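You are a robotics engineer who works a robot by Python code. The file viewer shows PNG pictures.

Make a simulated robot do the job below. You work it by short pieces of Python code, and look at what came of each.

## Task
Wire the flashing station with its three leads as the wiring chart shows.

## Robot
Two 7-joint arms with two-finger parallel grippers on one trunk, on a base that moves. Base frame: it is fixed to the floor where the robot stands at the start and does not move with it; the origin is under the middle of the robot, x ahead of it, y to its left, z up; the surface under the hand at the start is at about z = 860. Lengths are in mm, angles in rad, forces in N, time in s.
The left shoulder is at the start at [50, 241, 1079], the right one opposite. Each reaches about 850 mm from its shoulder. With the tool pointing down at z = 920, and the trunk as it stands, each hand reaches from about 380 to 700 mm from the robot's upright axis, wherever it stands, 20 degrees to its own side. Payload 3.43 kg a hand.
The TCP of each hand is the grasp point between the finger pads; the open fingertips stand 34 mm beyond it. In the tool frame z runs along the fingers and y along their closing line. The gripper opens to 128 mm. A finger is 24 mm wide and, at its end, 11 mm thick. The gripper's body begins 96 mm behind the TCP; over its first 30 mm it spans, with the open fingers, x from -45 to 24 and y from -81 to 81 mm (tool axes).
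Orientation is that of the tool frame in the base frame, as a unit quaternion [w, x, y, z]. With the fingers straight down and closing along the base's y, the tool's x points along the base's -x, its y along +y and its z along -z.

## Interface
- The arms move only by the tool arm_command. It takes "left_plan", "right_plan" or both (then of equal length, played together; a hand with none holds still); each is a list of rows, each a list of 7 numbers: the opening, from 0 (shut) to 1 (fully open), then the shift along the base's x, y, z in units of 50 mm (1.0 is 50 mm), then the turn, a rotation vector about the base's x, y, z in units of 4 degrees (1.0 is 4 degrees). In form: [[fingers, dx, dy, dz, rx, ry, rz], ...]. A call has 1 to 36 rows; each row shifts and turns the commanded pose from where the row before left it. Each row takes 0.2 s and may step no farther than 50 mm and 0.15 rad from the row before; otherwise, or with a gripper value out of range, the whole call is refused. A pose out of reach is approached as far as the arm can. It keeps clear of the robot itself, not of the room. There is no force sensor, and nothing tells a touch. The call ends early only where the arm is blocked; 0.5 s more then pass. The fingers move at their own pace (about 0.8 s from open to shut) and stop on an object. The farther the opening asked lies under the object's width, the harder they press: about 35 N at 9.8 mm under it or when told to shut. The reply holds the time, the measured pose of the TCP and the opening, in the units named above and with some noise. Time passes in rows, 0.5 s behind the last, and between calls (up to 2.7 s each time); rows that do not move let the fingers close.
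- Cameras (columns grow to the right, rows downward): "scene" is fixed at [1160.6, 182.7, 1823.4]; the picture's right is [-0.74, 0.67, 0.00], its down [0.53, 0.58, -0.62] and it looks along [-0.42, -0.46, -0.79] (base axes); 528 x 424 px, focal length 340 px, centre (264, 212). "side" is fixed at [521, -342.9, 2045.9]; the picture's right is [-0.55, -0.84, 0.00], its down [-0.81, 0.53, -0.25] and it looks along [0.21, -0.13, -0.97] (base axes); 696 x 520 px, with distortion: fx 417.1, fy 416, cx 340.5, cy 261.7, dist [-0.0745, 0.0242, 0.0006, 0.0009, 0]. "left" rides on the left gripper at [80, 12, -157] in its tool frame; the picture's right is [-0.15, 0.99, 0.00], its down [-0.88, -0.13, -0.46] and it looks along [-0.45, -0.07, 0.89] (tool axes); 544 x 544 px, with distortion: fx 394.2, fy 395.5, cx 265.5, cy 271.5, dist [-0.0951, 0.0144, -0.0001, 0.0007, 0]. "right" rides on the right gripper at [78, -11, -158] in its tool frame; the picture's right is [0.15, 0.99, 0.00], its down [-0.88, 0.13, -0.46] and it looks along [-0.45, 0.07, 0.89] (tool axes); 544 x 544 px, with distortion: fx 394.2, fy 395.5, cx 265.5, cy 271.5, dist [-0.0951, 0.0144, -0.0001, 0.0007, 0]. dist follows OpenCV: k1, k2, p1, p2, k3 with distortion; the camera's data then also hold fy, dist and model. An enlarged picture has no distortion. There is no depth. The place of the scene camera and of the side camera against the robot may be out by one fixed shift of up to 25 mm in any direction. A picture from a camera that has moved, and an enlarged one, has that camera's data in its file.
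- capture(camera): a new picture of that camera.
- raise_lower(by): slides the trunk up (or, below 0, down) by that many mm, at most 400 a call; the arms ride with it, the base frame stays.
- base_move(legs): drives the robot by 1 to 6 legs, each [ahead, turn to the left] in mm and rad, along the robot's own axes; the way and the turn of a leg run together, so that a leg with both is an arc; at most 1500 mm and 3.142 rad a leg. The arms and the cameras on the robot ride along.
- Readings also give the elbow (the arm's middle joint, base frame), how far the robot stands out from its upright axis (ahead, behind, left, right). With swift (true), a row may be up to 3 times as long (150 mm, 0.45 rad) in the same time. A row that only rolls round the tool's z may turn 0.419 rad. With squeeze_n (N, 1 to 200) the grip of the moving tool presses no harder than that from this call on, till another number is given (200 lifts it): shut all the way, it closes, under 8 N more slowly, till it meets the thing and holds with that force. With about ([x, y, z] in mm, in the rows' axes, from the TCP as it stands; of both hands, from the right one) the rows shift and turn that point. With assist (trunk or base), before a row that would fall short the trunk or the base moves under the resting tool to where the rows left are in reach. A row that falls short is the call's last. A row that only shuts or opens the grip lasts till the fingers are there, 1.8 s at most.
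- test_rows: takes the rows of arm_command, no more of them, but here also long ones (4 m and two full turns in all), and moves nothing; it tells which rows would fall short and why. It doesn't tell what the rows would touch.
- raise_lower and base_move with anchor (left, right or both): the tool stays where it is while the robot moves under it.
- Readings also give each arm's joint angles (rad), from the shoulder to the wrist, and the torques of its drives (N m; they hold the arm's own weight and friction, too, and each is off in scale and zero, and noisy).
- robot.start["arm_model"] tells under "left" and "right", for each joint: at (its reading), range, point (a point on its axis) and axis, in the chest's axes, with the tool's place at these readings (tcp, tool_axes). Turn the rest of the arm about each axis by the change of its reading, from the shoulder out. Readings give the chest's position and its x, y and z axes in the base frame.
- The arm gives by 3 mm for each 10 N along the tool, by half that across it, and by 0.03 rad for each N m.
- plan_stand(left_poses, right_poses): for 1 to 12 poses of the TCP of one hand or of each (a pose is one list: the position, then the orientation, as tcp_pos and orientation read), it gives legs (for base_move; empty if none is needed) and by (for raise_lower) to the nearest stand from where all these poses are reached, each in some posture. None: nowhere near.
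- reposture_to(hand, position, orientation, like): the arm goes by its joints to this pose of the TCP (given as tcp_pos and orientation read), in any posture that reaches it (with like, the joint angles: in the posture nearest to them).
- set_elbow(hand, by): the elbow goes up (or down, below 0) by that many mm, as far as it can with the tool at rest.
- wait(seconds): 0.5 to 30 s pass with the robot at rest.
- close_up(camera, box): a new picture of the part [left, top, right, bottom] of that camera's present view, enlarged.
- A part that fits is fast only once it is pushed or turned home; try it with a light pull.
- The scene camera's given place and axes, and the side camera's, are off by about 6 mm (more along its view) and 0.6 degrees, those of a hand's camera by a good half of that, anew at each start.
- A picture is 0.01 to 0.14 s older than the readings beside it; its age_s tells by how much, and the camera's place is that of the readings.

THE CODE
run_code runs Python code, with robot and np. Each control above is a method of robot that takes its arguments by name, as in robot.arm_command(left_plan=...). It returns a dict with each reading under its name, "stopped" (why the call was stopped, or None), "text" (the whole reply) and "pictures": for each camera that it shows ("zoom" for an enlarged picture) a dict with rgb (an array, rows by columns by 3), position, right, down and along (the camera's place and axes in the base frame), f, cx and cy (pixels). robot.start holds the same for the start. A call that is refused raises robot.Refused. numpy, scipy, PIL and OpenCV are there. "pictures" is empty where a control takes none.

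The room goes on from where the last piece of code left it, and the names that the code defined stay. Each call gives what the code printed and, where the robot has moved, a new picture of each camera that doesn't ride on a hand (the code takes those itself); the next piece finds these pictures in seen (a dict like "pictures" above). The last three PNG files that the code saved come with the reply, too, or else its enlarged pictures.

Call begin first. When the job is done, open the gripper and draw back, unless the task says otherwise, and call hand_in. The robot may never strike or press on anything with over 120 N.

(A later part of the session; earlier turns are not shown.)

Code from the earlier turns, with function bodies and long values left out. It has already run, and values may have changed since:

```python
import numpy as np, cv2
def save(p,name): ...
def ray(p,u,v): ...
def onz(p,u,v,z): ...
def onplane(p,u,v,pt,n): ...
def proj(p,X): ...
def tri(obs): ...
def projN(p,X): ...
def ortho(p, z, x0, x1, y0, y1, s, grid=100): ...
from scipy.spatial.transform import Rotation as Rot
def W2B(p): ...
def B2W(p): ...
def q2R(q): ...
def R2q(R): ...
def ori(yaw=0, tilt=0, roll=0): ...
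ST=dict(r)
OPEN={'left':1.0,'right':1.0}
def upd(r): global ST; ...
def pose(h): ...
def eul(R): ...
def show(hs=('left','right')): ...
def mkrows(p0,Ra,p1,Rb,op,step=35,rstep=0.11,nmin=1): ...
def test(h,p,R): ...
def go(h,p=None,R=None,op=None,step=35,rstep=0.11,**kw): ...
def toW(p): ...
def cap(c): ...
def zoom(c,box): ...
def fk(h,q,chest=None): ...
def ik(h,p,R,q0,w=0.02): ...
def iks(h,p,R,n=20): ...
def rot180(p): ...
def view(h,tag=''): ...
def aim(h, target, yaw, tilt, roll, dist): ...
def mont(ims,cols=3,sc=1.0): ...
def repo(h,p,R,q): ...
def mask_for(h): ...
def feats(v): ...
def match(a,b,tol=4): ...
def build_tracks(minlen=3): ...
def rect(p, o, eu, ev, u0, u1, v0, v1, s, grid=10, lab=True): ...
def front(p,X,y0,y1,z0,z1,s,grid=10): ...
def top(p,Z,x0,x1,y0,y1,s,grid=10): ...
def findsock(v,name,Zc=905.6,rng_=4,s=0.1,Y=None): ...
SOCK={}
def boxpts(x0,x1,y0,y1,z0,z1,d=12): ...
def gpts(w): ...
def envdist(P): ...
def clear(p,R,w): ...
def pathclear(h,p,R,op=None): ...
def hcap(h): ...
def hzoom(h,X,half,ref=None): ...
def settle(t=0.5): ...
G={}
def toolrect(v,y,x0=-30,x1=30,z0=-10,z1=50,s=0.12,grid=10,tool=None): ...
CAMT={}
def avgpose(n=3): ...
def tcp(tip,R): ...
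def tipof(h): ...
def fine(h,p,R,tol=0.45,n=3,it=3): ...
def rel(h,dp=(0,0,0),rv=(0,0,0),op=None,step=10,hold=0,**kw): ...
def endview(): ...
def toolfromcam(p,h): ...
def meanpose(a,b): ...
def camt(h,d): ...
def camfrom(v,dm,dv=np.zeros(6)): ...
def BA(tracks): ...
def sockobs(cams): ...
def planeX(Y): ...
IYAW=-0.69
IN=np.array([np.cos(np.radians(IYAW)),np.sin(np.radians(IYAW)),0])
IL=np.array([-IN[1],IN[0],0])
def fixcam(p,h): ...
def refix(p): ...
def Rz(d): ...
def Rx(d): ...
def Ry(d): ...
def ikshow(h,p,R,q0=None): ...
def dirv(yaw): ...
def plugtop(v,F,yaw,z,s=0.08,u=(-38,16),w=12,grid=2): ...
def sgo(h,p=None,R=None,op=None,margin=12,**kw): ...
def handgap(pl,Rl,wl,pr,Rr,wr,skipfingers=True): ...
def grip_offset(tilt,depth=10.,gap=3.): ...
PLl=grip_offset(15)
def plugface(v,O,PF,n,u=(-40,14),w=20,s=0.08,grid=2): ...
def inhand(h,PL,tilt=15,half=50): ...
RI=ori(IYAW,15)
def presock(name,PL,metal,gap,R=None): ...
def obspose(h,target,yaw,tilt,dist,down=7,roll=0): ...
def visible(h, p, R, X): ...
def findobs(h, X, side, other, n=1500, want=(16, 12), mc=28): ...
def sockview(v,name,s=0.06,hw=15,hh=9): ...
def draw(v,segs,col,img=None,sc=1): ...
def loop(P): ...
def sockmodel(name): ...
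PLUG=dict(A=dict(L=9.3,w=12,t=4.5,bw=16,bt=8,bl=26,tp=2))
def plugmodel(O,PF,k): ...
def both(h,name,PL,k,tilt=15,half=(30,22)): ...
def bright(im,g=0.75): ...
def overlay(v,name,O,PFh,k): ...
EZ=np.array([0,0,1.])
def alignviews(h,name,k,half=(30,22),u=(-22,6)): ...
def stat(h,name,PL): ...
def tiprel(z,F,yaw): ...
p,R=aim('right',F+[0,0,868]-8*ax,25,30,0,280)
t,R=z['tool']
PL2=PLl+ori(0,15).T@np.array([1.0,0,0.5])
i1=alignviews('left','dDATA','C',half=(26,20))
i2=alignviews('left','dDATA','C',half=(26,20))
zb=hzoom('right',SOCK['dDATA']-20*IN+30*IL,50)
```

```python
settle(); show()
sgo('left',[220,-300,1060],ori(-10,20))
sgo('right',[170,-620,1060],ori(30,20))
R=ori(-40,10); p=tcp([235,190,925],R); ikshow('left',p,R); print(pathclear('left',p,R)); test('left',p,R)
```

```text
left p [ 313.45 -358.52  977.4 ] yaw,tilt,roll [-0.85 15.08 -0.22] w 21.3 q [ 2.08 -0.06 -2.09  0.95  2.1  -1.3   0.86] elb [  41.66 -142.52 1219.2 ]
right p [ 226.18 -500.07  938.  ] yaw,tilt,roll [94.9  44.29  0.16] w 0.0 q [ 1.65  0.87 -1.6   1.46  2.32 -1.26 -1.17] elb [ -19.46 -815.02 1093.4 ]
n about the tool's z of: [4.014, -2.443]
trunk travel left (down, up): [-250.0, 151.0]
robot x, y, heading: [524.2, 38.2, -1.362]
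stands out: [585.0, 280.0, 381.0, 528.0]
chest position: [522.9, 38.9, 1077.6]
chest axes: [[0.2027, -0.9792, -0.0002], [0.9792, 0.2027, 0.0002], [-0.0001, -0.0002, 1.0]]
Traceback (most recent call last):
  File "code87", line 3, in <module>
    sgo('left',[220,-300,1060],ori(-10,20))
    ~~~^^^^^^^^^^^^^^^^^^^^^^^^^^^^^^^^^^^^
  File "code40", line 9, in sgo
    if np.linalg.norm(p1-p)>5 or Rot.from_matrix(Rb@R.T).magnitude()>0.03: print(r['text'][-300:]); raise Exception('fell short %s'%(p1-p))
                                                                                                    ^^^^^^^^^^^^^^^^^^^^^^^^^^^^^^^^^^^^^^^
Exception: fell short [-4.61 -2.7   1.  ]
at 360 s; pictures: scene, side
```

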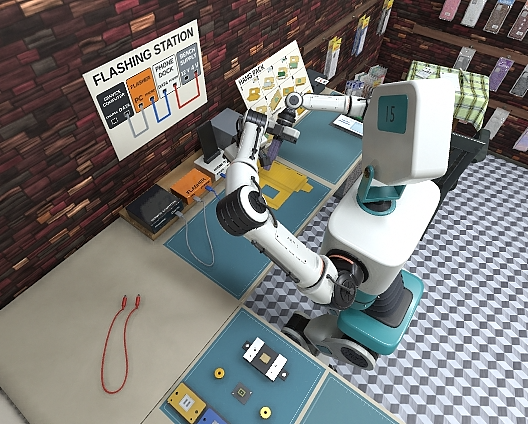

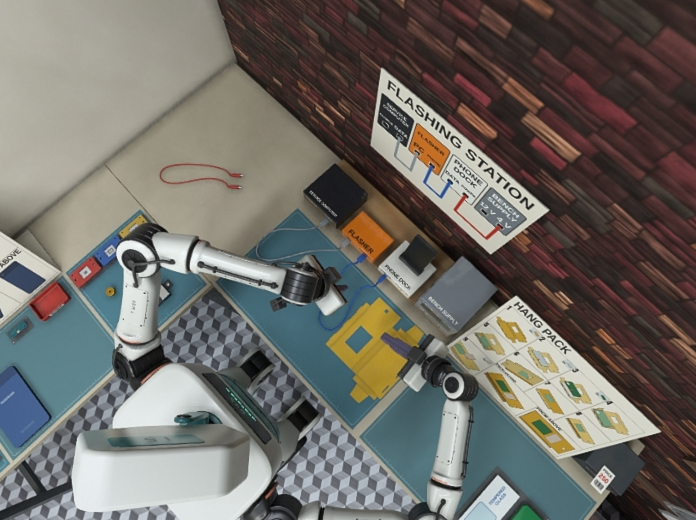

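```python
def sgo(h,p=None,R=None,op=None,margin=12,**kw):
    p0,Ra=pose(h); p=p0 if p is None else np.array(p,float); R=Ra if R is None else R
    c=pathclear(h,p,R,op)
    if c[0]<margin: raise Exception('clearance %s'%(c,))
    r=go(h,p,R,op,**kw)
    if r.get('stopped'): raise Exception('stopped')
    p1,Rb=pose(h)
    if np.linalg.norm(p1-p)>9 or Rot.from_matrix(Rb@R.T).magnitude()>0.03: print(r['text'][-300:]); raise Exception('fell short %s'%(p1-p))
    return r
sgo('right',[170,-620,1060],ori(30,20))
sgo('left',[200,60,1030],ori(-20,15),op=1.0)
p,R=aim('left',[250,195,866],25,25,0,275); test('left',p,R); sgo('left',p,R); settle()
G['r1']=hzoom('left',[255,195,866],70)
R=ori(-42,0); p=tcp([240,190,920],R); test('left',p,R); sgo('left',p,R); settle(); show()
v=hcap('left'); G['r2']=hzoom('left',[255,195,866],70,v)
save(mont([top(G['r2'],865.5,205,305,150,250,0.15,10),top(G['r1'],865.5,205,305,150,250,0.15,10)],2),'a.png'); save(mont([rot180(G['r1']),rot180(v)],2),'b.png')
```

```text
left 8 every row is in reach
left 12 every row is in reach
left p [241.63 190.03 951.2 ] yaw,tilt,roll [-41.89  -0.     0.  ] w 127.5 q [ 2.05  0.93 -2.1   0.86  1.87 -1.65 -0.86] elb [ -54.94  129.77 1160.  ]
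right p [ 167.86 -617.02 1060.4 ] yaw,tilt,roll [30.16 19.84 -0.11] w 0.0 q [ 2.24  1.07 -1.72  1.85  1.91 -1.57  0.29] elb [-104.28 -850.44 1177.1 ]
at 371 s; pictures: scene, side, a.png, b.png
```

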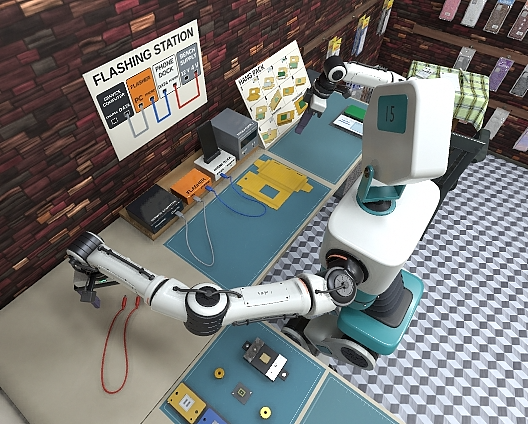

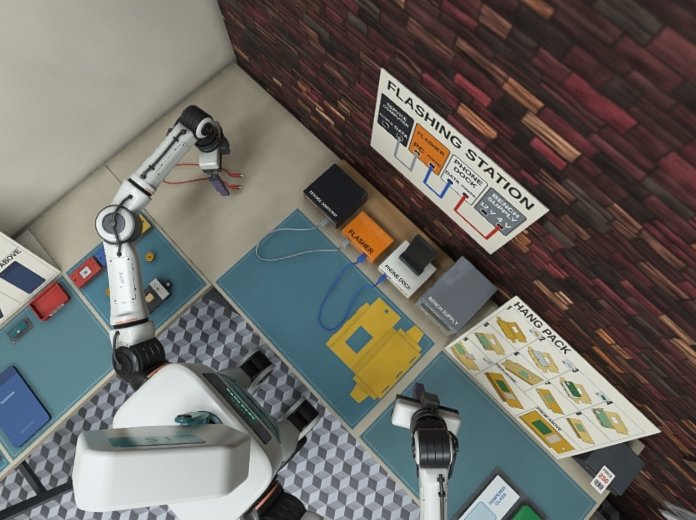

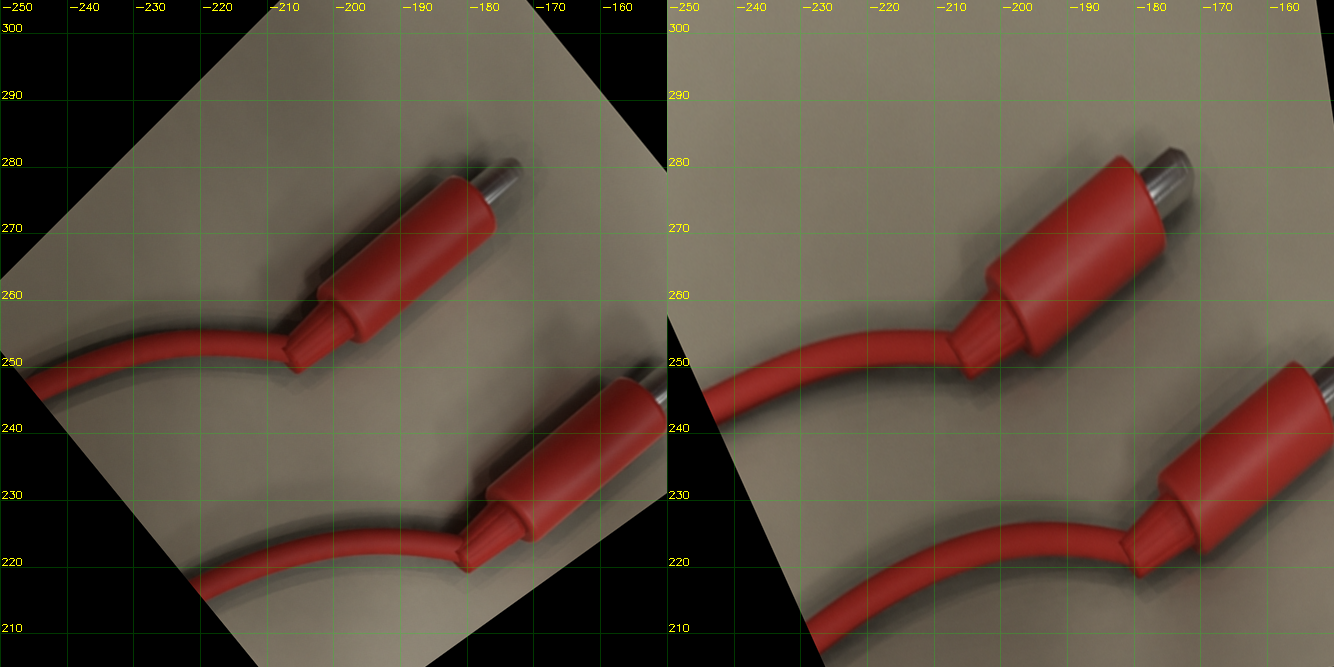

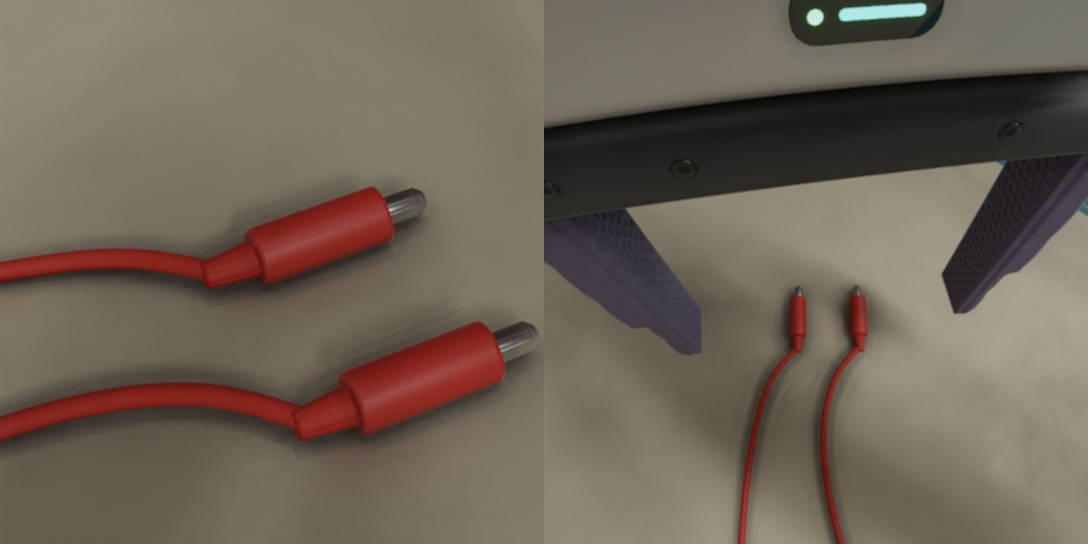

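```python
PLUG['R']=dict(L=9,w=5.5,t=5.5,bw=10,bt=10,bl=26,tp=1.8)
F=np.array([244.5,154.2,0]); yaw=-50; ax,nl=dirv(yaw); R=ori(yaw,0)
sgo('left',tcp(F+13.3*ax+[0,0,884],R),R,op=0.2,step=12); settle(); show(['left'])
z=hzoom('left',F+[0,0,865]-8*ax,45); tiprel(z,F,yaw)
save(mont([plugtop(z,F,yaw,865.3,s=0.06),plugtop(G['r1'],F,yaw,865.3,s=0.06)],1),'a.png')
HY=-25; HP=np.array([200,-190,1000.]); PF=Rz(HY)@Rx(45)
R1_=Rz(HY)@Rx(-45)@ori(0,0); R2_=PF@ori(0,15); PL1=np.array([13.3,0,30.5]); p1_=HP-R1_@PL1; p2_=HP-R2_@PLl
print(handgap(p1_,R1_,6,p2_,R2_,30)); ikshow('left',p1_,R1_); ikshow('right',p2_,R2_)
```

```text
left p [252.97 144.05 919.1 ] yaw,tilt,roll [-49.94  -0.05   0.15] w 25.8 q [ 1.99  0.93 -2.07  1.01  1.86 -1.57 -0.85] elb [ -48.27  130.42 1148.6 ]
fingertip along/left/z 13.27 0.12 885.74
(61.5, 'body', 'body')
   left [ 1.65  0.67 -1.33  1.08  2.3  -1.79  0.19] err 0.0 margin 0.21 elbow [  19.   71. 1104.] wrist [ 292.  -25. 1188.] (97.7, 'body', 'comp')
   right [ 1.67  0.12 -1.35  1.82  1.06 -1.29  2.3 ] err 0.0 margin 0.52 elbow [  73. -608. 1115.] wrist [  49. -315. 1177.] (111.8, 'finger', 'table')
at 373 s; pictures: scene, side, a.png
```

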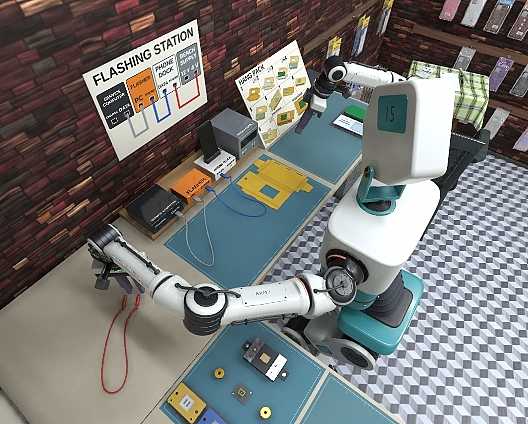

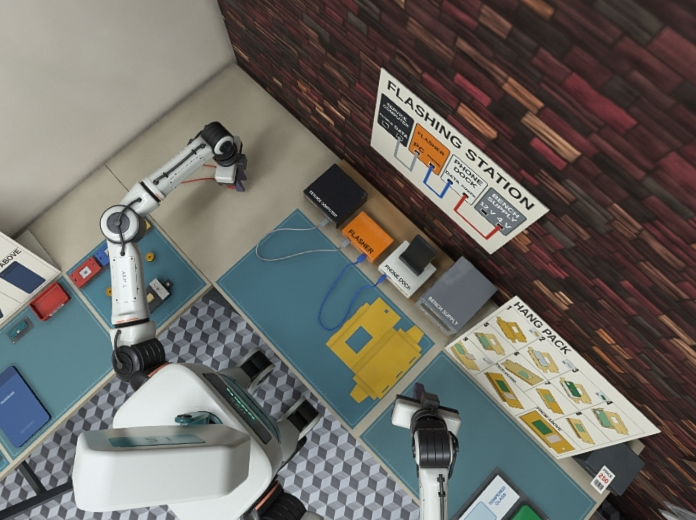

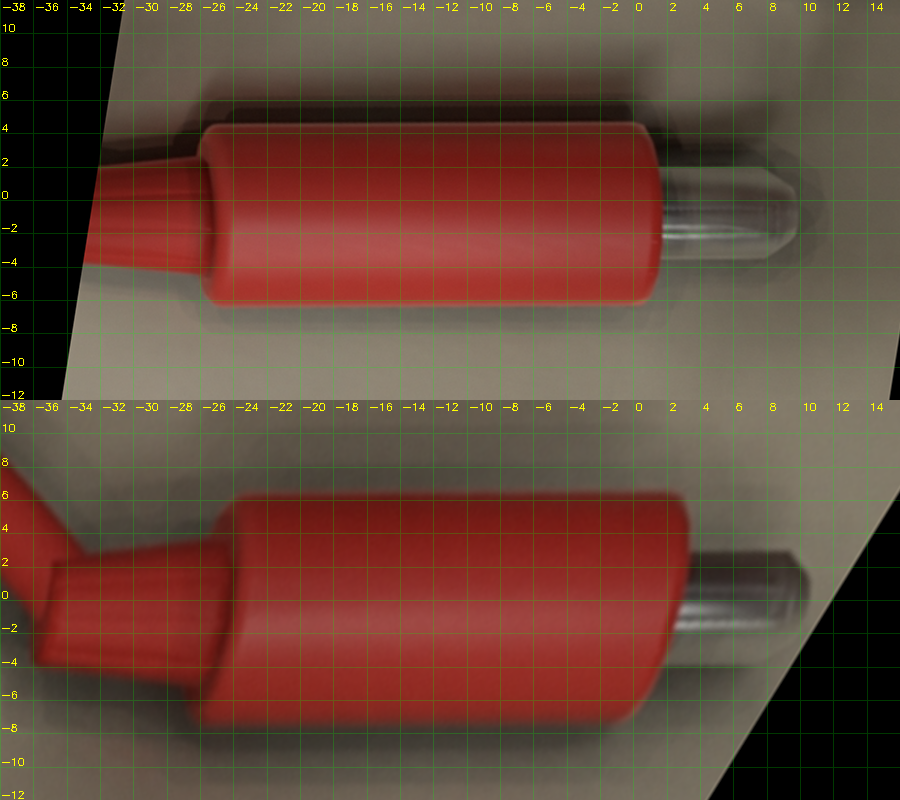

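```python
PLUG['R']=dict(L=9,w=5.5,t=5.5,bw=11,bt=11,bl=26,tp=1.8)
rel('left',0.5*ax-0.9*nl+[0,0,-23.0],step=5,hold=1)
z=hzoom('left',F+[0,0,865]-8*ax,45); tiprel(z,F,yaw); print(ST['left_joint torques']); i1=plugtop(z,F,yaw,865.6,s=0.06)
save(i1,'a.png')
```

```text
fingertip along/left/z 12.74 -0.51 861.82
[12.68, -4.73, 5.14, -1.69, -0.21, 0.19, 0.01]
at 375 s; pictures: scene, side, a.png
```

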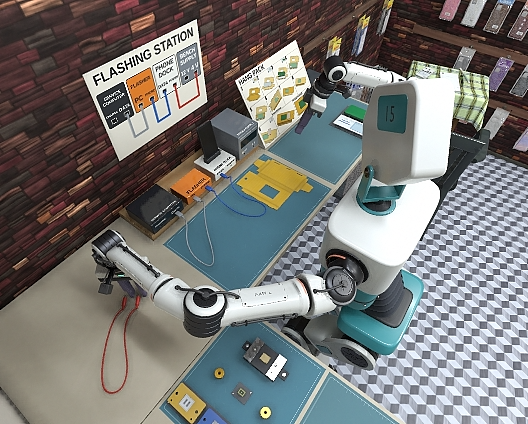

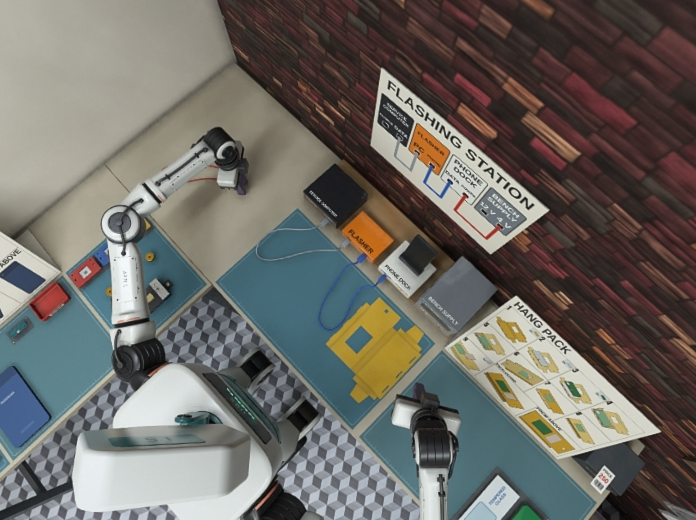

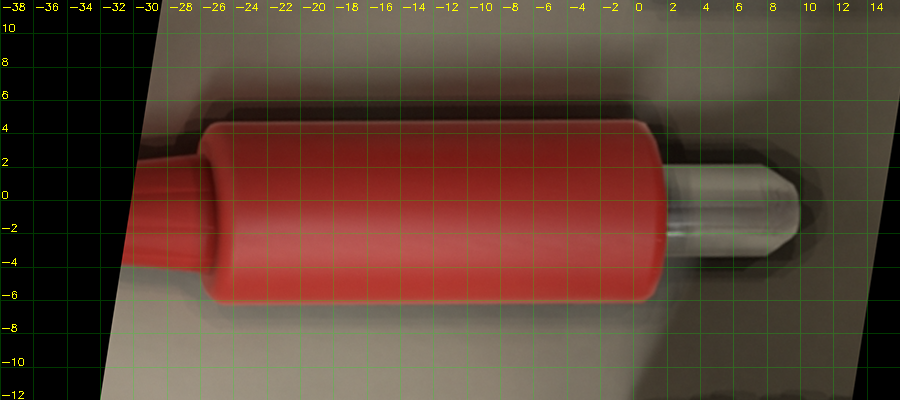

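```python
rel('left',1.3*ax,hold=1); rel('left',op=0.08,hold=2); rel('left',op=0.0,hold=3); print(ST['left_gripper_width'],ST['left_joint torques'])
assert 3<ST['left_gripper_width']<6.5
rel('left',[0,0,40],step=8,hold=1); print(ST['left_gripper_width'])
HY=-12; HP=np.array([205,-190,1010.]); PF=Rz(HY)@Rx(45)
R1_=Rz(HY)@Rx(-45)@ori(0,0); R2_=PF@ori(0,15); PL1=np.array([13.3,0,30.3]); p1_=HP-R1_@PL1; p2_=HP-R2_@PLl
print(handgap(p1_,R1_,6,p2_,R2_,30)); ikshow('left',p1_,R1_); ikshow('right',p2_,R2_)
t,R=pose('left'); save(mont([rot180(hzoom('left',t+R@np.array([25,0,30]),50)),zoom('scene',[85,255,165,335])['rgb']],2),'a.png')
```

```text
4.0 [12.97, -5.03, 4.73, -1.91, -0.16, 0.07, -0.06]
4.0
(61.4, 'body', 'body')
   left [ 1.6   0.79 -1.21  1.27  2.23 -1.66  0.44] err 0.0 margin 0.35 elbow [  -2.  100. 1092.] wrist [ 257.   -9. 1198.] (116.9, 'body', 'comp')
   right [ 1.68  0.22 -1.34  1.77  1.26 -1.12  1.96] err 0.0 margin 0.62 elbow [  70. -637. 1116.] wrist [  86. -346. 1187.] (121.8, 'finger', 'table')
at 379 s; pictures: scene, side, a.png
```

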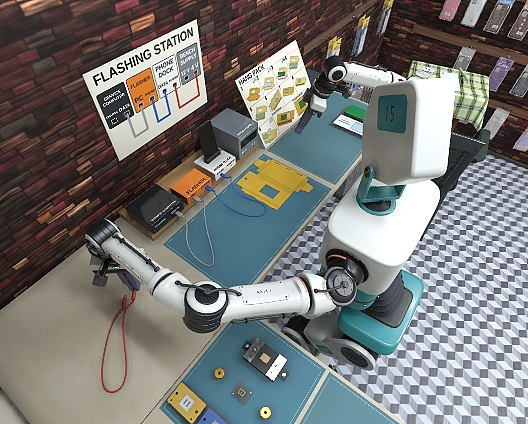

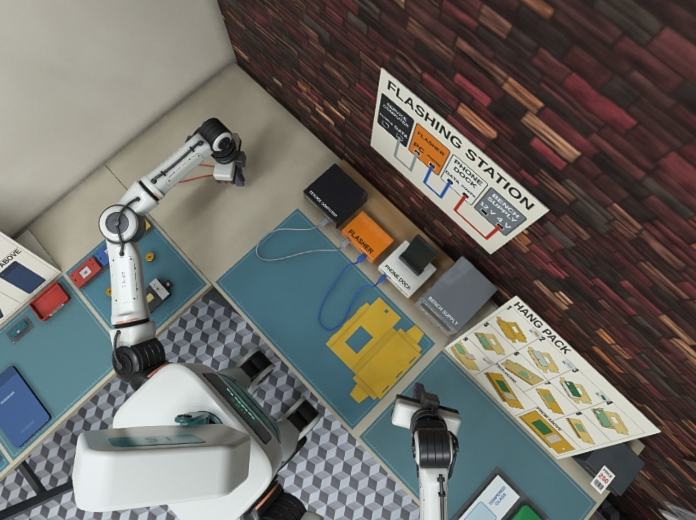

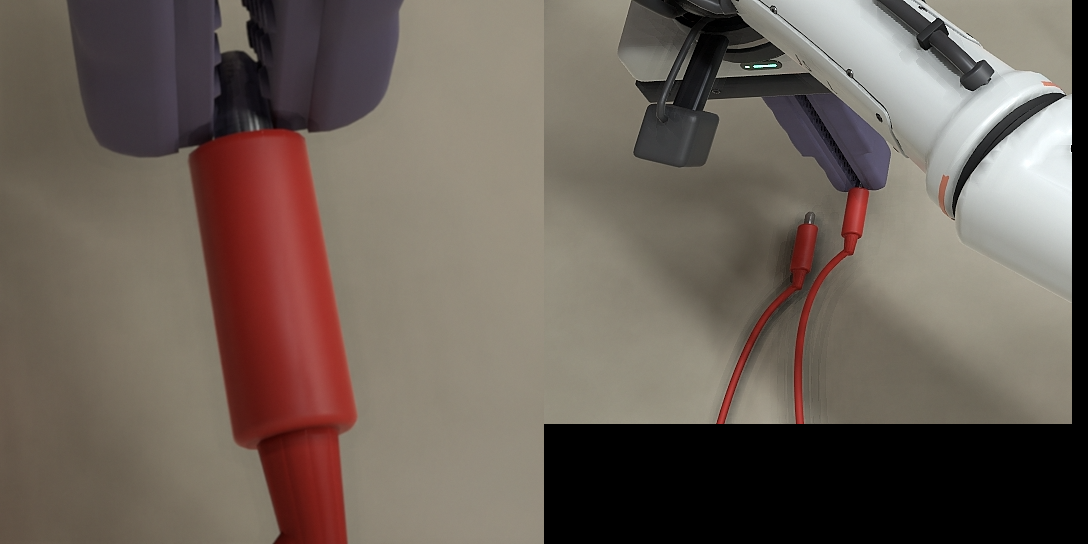

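```python
Rm_=ori(-40,0)
sgo('left',np.array([230,60,1020])-Rm_@PL1,Rm_,step=12,rstep=0.06)
sgo('left',p1_,R1_,step=12,rstep=0.06); settle()
sgo('right',p2_-120*R2_[:,2],R2_,op=0.27)
sgo('right',p2_-35*R2_[:,2],R2_,step=15); settle(); show()
z=hzoom('right',HP-10*PF[:,0],55); t,R=z['tool']; O=t+35*R[:,2]+R@PLl
print('by left',PF.T@(pose('left')[0]+pose('left')[1]@PL1-O))
save(mont([plugface(z,O,PF,0),rot180(hcap('right'))],2),'a.png')
```

```text
left p [ 222.34 -171.55 1030.9 ] yaw,tilt,roll [-12.05   0.19 -45.  ] w 4.0 q [ 1.96  0.81 -1.82  1.27  2.58 -1.48  0.25] elb [ -18.44  100.08 1158.7 ]
right p [ 167.73 -220.73 1047.4 ] yaw,tilt,roll [-12.43  14.78  45.1 ] w 35.0 q [ 2.22  0.28 -1.83  1.84  1.66 -0.66  2.02] elb [   9.46 -657.41 1257.5 ]
by left [-3.31  0.94  1.99]
at 392 s; pictures: scene, side, a.png
```

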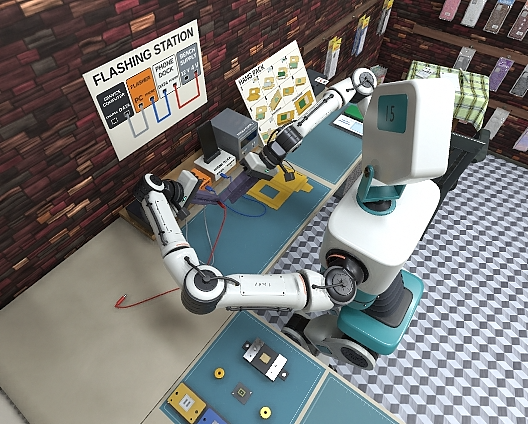

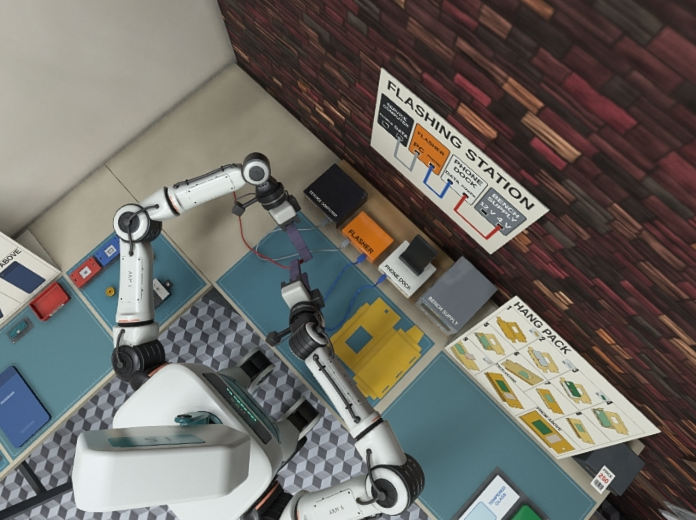

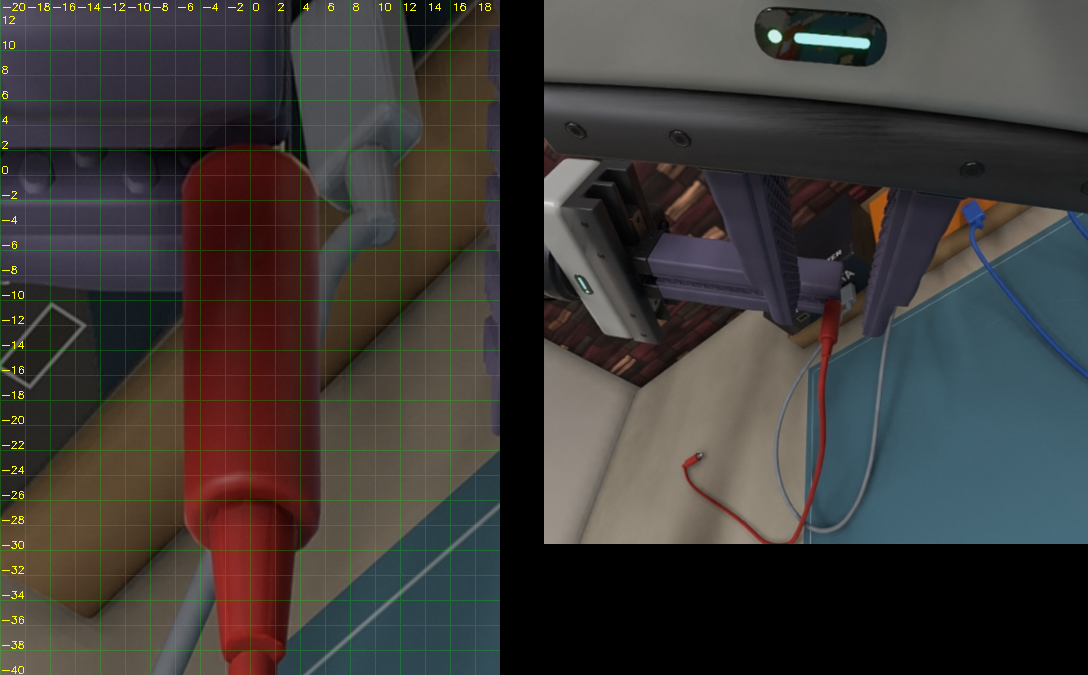

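```python
rel('right',PF@np.array([-3.8,0,1.8]),step=5)
rel('right',35*R2_[:,2],step=7,op=0.19,hold=1)
z,O,PFh=inhand('right',PLl); print('by left',PF.T@(pose('left')[0]+pose('left')[1]@PL1-O))
save(mont([plugface(z,O,PFh,0),rot180(z),rot180(hzoom('left',HP-15*PF[:,0],60))],3),'a.png')
```

```text
by left [ 2.02  0.97 -0.26]
at 394 s; pictures: scene, side, a.png
```

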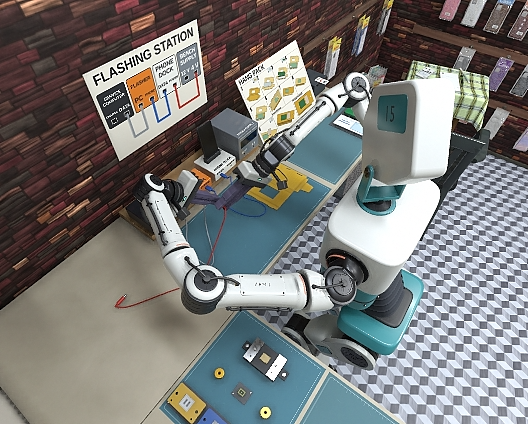

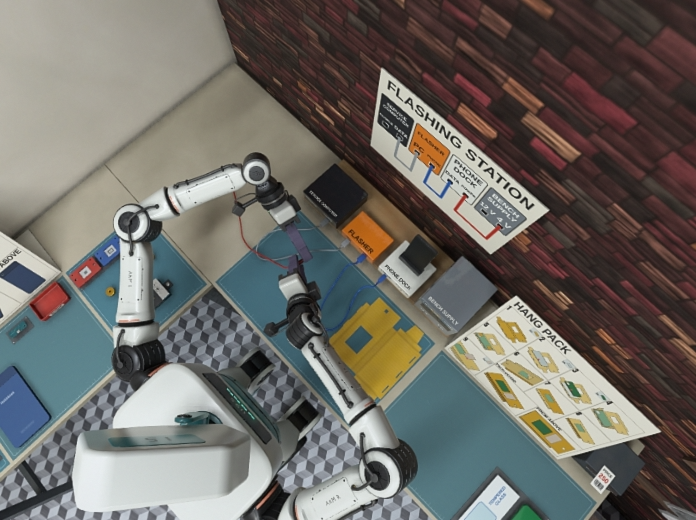

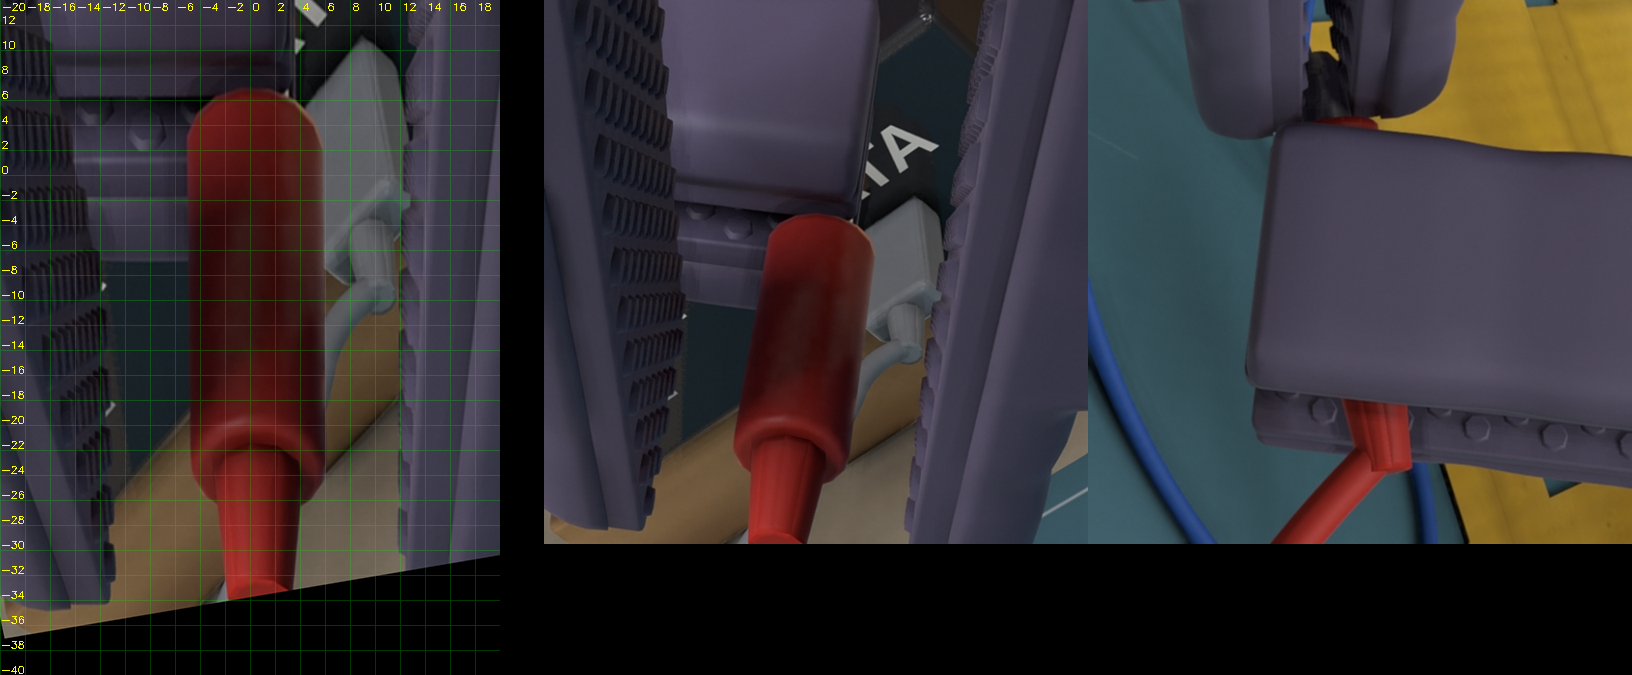

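```python
rel('right',PF@np.array([0.8,-0.3,0]),hold=1); rel('right',op=0.075,hold=2); rel('right',op=0.0,hold=2); print(ST['right_gripper_width'])
assert 8<ST['right_gripper_width']<11.5
rel('left',op=0.2,hold=2); rel('left',-45*R1_[:,2]+8*PF[:,0],step=10)
z,O,PFh=inhand('right',PLl); i1=plugface(z,O,PFh,0)
sgo('left',[250,60,1080],ori(-25,10),op=0.6)
R=ori(-50,0); sgo('left',tcp([262,195,930],R),R); settle(); show()
v=hcap('left'); G['r3']=hzoom('left',[265,190,866],80,v)
save(mont([i1,rot180(v),top(G['r3'],865.6,215,315,140,240,0.15,10)],3),'a.png')
```

```text
9.8
left p [261.78 193.59 965.  ] yaw,tilt,roll [-49.58   0.31  -0.15] w 76.6 q [ 1.94  0.82 -1.95  0.61  1.81 -1.71 -1.1 ] elb [ -17.8   106.59 1150.1 ]
right p [ 177.51 -200.3  1026.  ] yaw,tilt,roll [-12.    14.86  44.81] w 9.7 q [ 2.18  0.2  -1.87  1.77  1.62 -0.62  2.04] elb [  21.86 -633.23 1247.3 ]
at 405 s; pictures: scene, side
```

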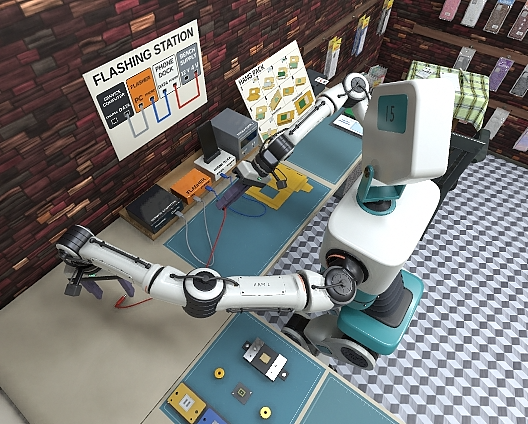

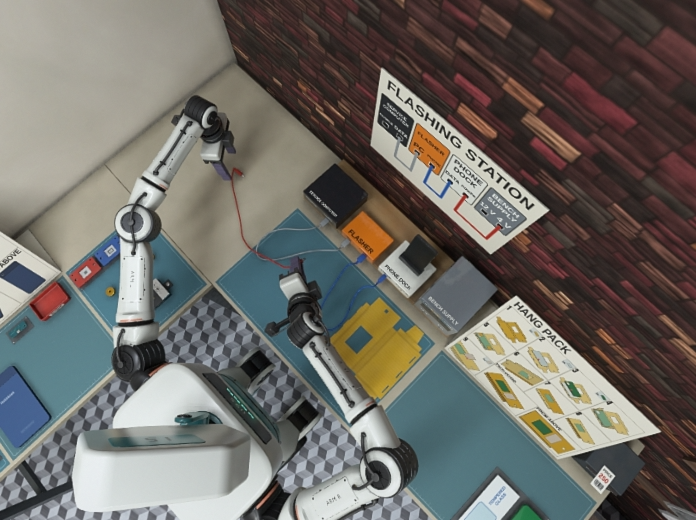

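View /workdir/runs/start0/a.png

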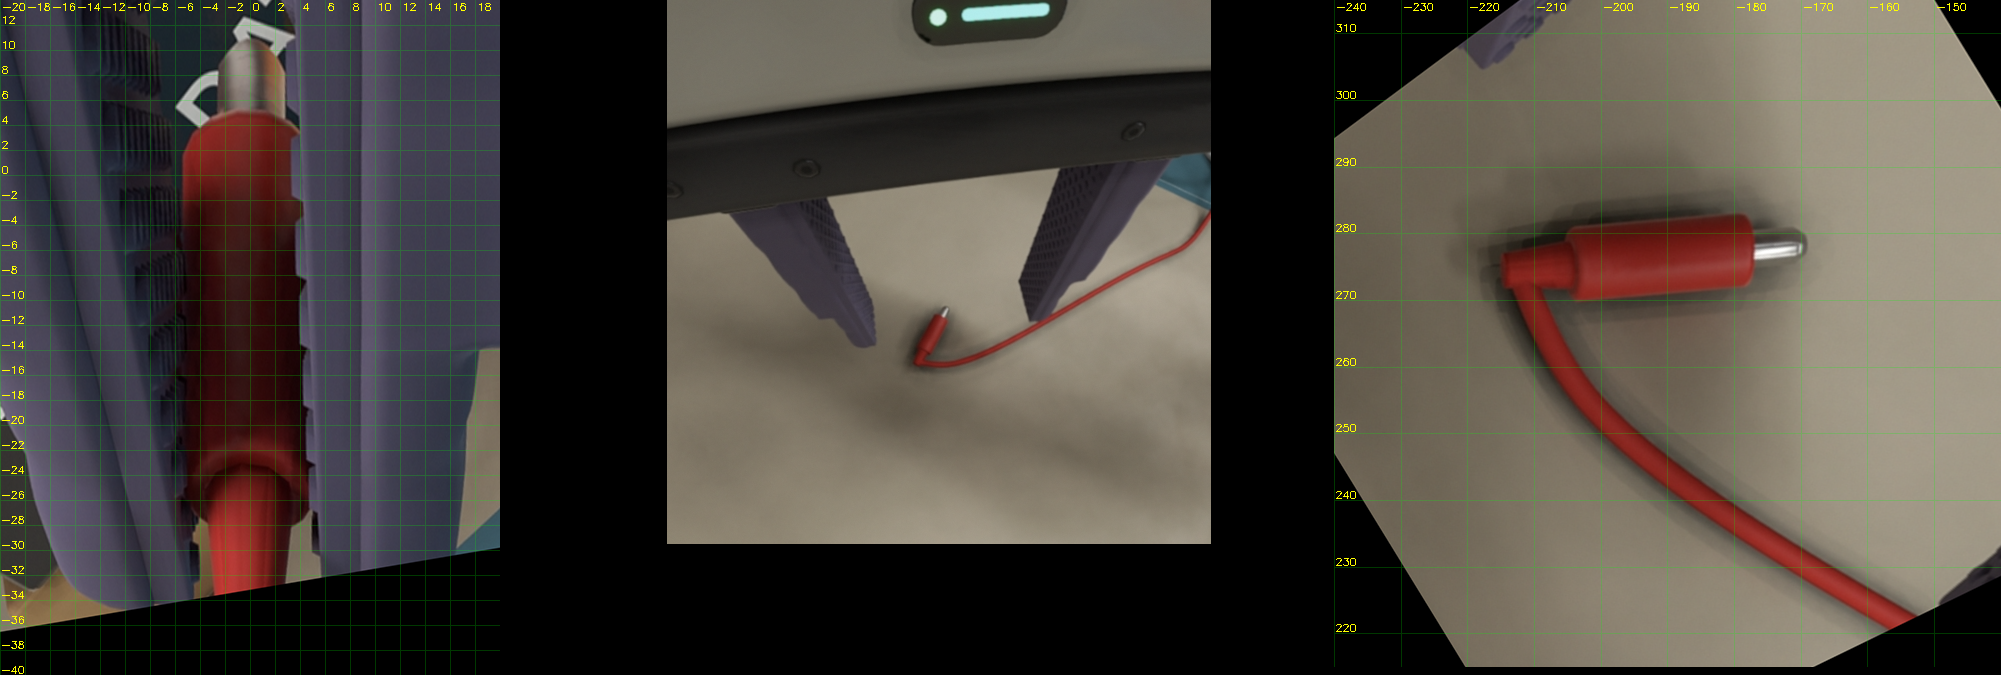

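```python
F=np.array([277.7,178.3,0]); yaw=-84.7; ax,nl=dirv(yaw); R=ori(yaw,0)
p=tcp(F+13.6*ax+[0,0,884],R); test('left',p,R)
sgo('left',p,R,op=0.2,step=10); settle(); show(['left'])
z=hzoom('left',F+[0,0,865]-8*ax,45); tiprel(z,F,yaw)
save(plugtop(z,F,yaw,865.6,s=0.06),'a.png')
```

```text
left 6 every row is in reach
left p [279.24 165.63 914.8 ] yaw,tilt,roll [-84.88  -0.11   0.02] w 25.5 q [ 1.85  0.82 -1.94  0.72  1.81 -1.61 -1.61] elb [ -14.82  103.72 1135.9 ]
fingertip along/left/z 12.59 0.4 882.0
at 407 s; pictures: scene, side, a.png
```

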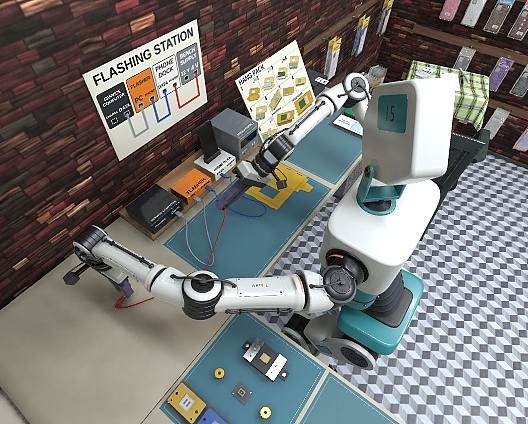

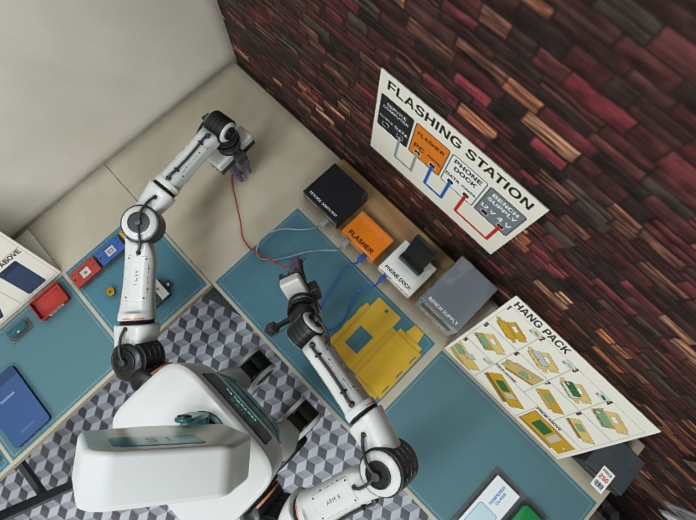

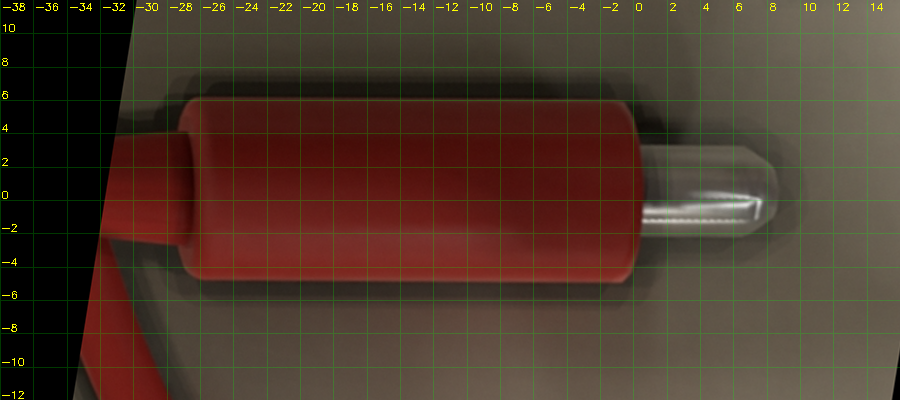

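```python
rel('left',0.2*ax+0.1*nl+[0,0,-20.0],step=5,hold=1)
z=hzoom('left',F+[0,0,865]-8*ax,45); tiprel(z,F,yaw); print(ST['left_joint torques'])
save(plugtop(z,F,yaw,865.6,s=0.06),'a.png')
```

```text
fingertip along/left/z 13.16 0.73 862.05
[14.21, -2.95, 3.85, -1.03, -0.19, 0.22, -0.02]
at 408 s; pictures: scene, side, a.png
```

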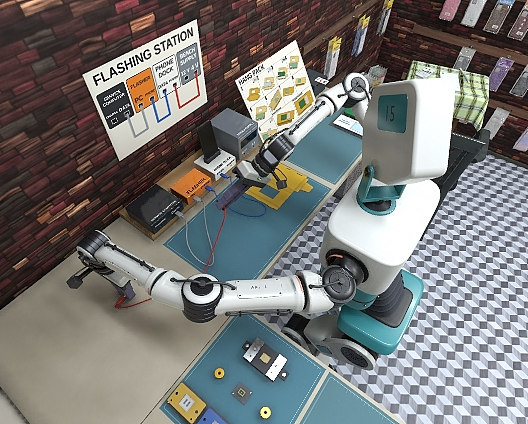

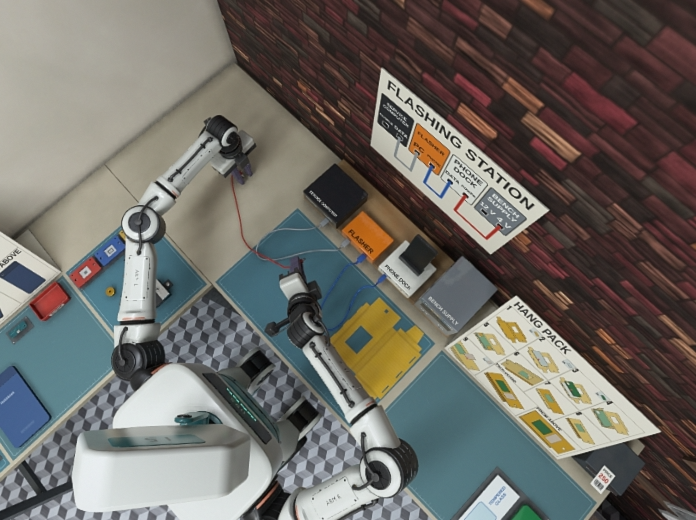

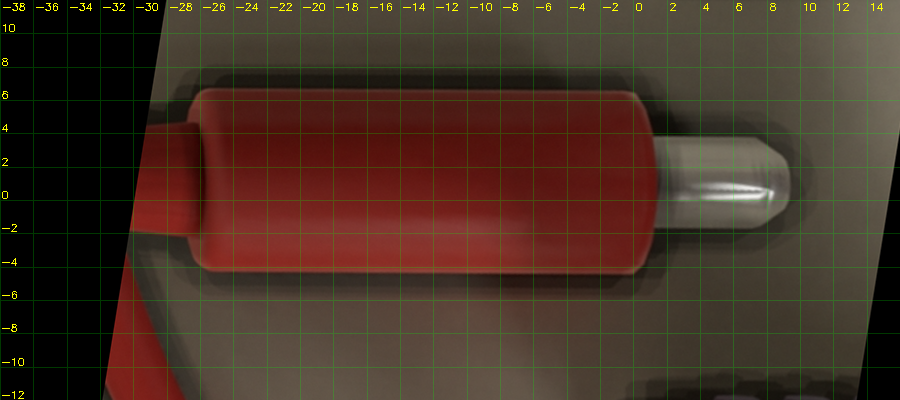

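```python
def go2(pl,Rl,pr,Rr,step=15,rstep=0.06,margin=20):
    a=pose('left'); b=pose('right'); pl=np.array(pl,float); pr=np.array(pr,float)
    for h,p,R in(('left',pl,Rl),('right',pr,Rr)):
        c=pathclear(h,p,R)
        if c[0]<margin: raise Exception('clearance %s %s'%(h,c))
    for s in np.linspace(0,1,6)[1:]:
        f=lambda o,p,R:(o[0]+(p-o[0])*s,Rot.from_rotvec(Rot.from_matrix(R@o[1].T).as_rotvec()*s).as_matrix()@o[1])
        g=handgap(*f(a,pl,Rl),10,*f(b,pr,Rr),10,False)
        if g[0]<30: raise Exception('hands %s'%(g,))
    n=max(len(mkrows(*a,pl,Rl,0,step,rstep)),len(mkrows(*b,pr,Rr,0,step,rstep)))
    L=mkrows(*a,pl,Rl,OPEN['left'],step,rstep,n); Rr_=mkrows(*b,pr,Rr,OPEN['right'],step,rstep,n)
    while L:
        r=upd(robot.arm_command(left_plan=L[:36],right_plan=Rr_[:36])); L=L[36:]; Rr_=Rr_[36:]
        if r.get('stopped'): raise Exception('stopped')
    print('err',pose('left')[0]-pl,pose('right')[0]-pr)
rel('left',0.2*nl,op=0.08,hold=2); rel('left',op=0.0,hold=3); print(ST['left_gripper_width'])
assert 3<ST['left_gripper_width']<6.5
rel('left',[-8,-5,45],step=8,hold=1); print(ST['left_gripper_width'])
Rl=ori(-35,15); Rr=ori(-5,20,20)
go2(np.array([235,120,1085])-Rl@PL1,Rl,np.array([225,-240,1075])-Rr@PLl,Rr); settle(); show()
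save(zoom('scene',[90,130,290,330]),'a.png')
```

```text
4.0
4.0
err [ 0.43 -0.31  0.49] [0.14 0.77 1.43]
left p [ 239.6  116.7 1117.7] yaw,tilt,roll [-35.04  14.79   0.31] w 4.0 q [ 2.26  0.93 -1.82  0.94  1.87 -1.84 -0.56] elb [ -74.    129.96 1204.8 ]
right p [ 199.48 -244.32 1095.9 ] yaw,tilt,roll [-5.22 20.22 20.22] w 9.7 q [ 2.27  0.07 -1.74  1.38  1.99 -1.21  1.46] elb [   3.8  -594.01 1275.6 ]
at 416 s; pictures: scene, side, a.png
```

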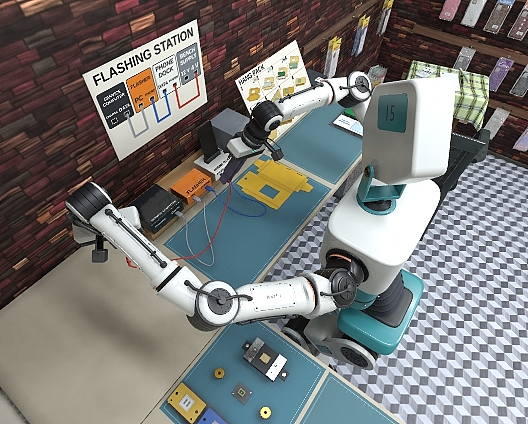

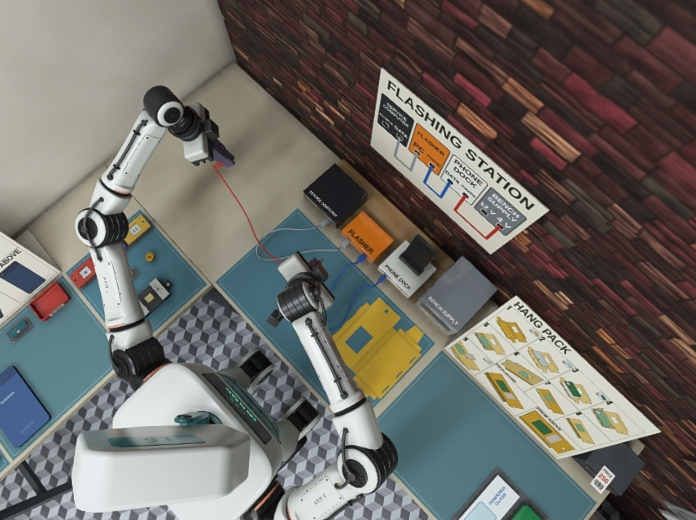

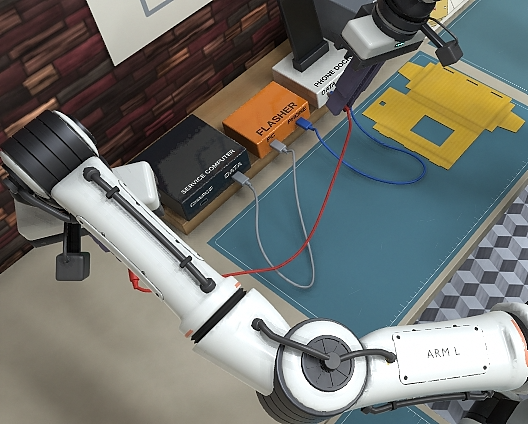

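```python
Rl=ori(-35,20); Rr=ori(IYAW,15)
go2(np.array([235,-240,1085])-Rl@PL1,Rl,np.array([235,-565,1075])-Rr@PLl,Rr); settle(); show()
def visible(h,p,R,X):
    c,Rm=CAMT[h]; d=Rm.T@(R.T@(np.array(X)-p)-c); u=265.5+394*d[0]/d[2]; v=271.5+394*d[1]/d[2]
    if d[2]<0 or not(60<u<484 and 50<v<300): return False
    o=p+R@c; L=np.linalg.norm(X-o); s=np.linspace(0.1,min(1,260/L),40)[:,None]; Q=((o+s*(X-o))-p)@R
    dd=np.c_[abs(Q[:,0])-14,abs(Q[:,1])-22,Q[:,2]-34]
    if HOLD:
        d2=np.c_[np.maximum(12-Q[:,0],Q[:,0]-60),abs(Q[:,1])-8,abs(Q[:,2]-30)-8]
        if np.linalg.norm(np.maximum(d2,0),axis=1).min()<14: return False
        if (p+R@np.array([55,0,30]))[2]<915: return False
    return np.linalg.norm(np.maximum(dd,0),axis=1).min()>12
HOLD=True
PL2=PLl+ori(0,15).T@np.array([1.5,0,0.0])
res=findobs('left',SOCK['V4']-5*IN,1,(presock('V4',PL2,9,-9),RI,25),want=(20,22),n=5000)
print(res)
```

```text
err [-1.51  1.29  1.48] [-0.97 -2.49 -2.54]
left p [ 234.84 -239.85 1118.8 ] yaw,tilt,roll [-34.87  20.16  -0.21] w 4.0 q [ 2.27  0.51 -1.76  1.42  2.04 -1.49  0.31] elb [ -15.59   25.63 1254.9 ]
right p [ 210.82 -566.84 1095.2 ] yaw,tilt,roll [-0.57 15.03 -0.01] w 9.7 q [ 2.34  0.7  -1.86  1.58  1.95 -1.62  0.85] elb [ -50.26 -776.11 1246.1 ]
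obs [ 224.65 -457.85  979.48] yaw,tilt -97 51 az,el,L 18 22 307 (54.5, 'body', 'phone') (43.4, 'finger', 'body') elbow [  68.  -54. 1030.] wrist [ 246. -276. 1128.]
(array([ 224.65, -457.85,  979.48]), array([[ 0.07,  0.99, -0.09],
       [ 0.62, -0.12, -0.77],
       [-0.78,  0.  , -0.63]]))
at 422 s; pictures: scene, side
```

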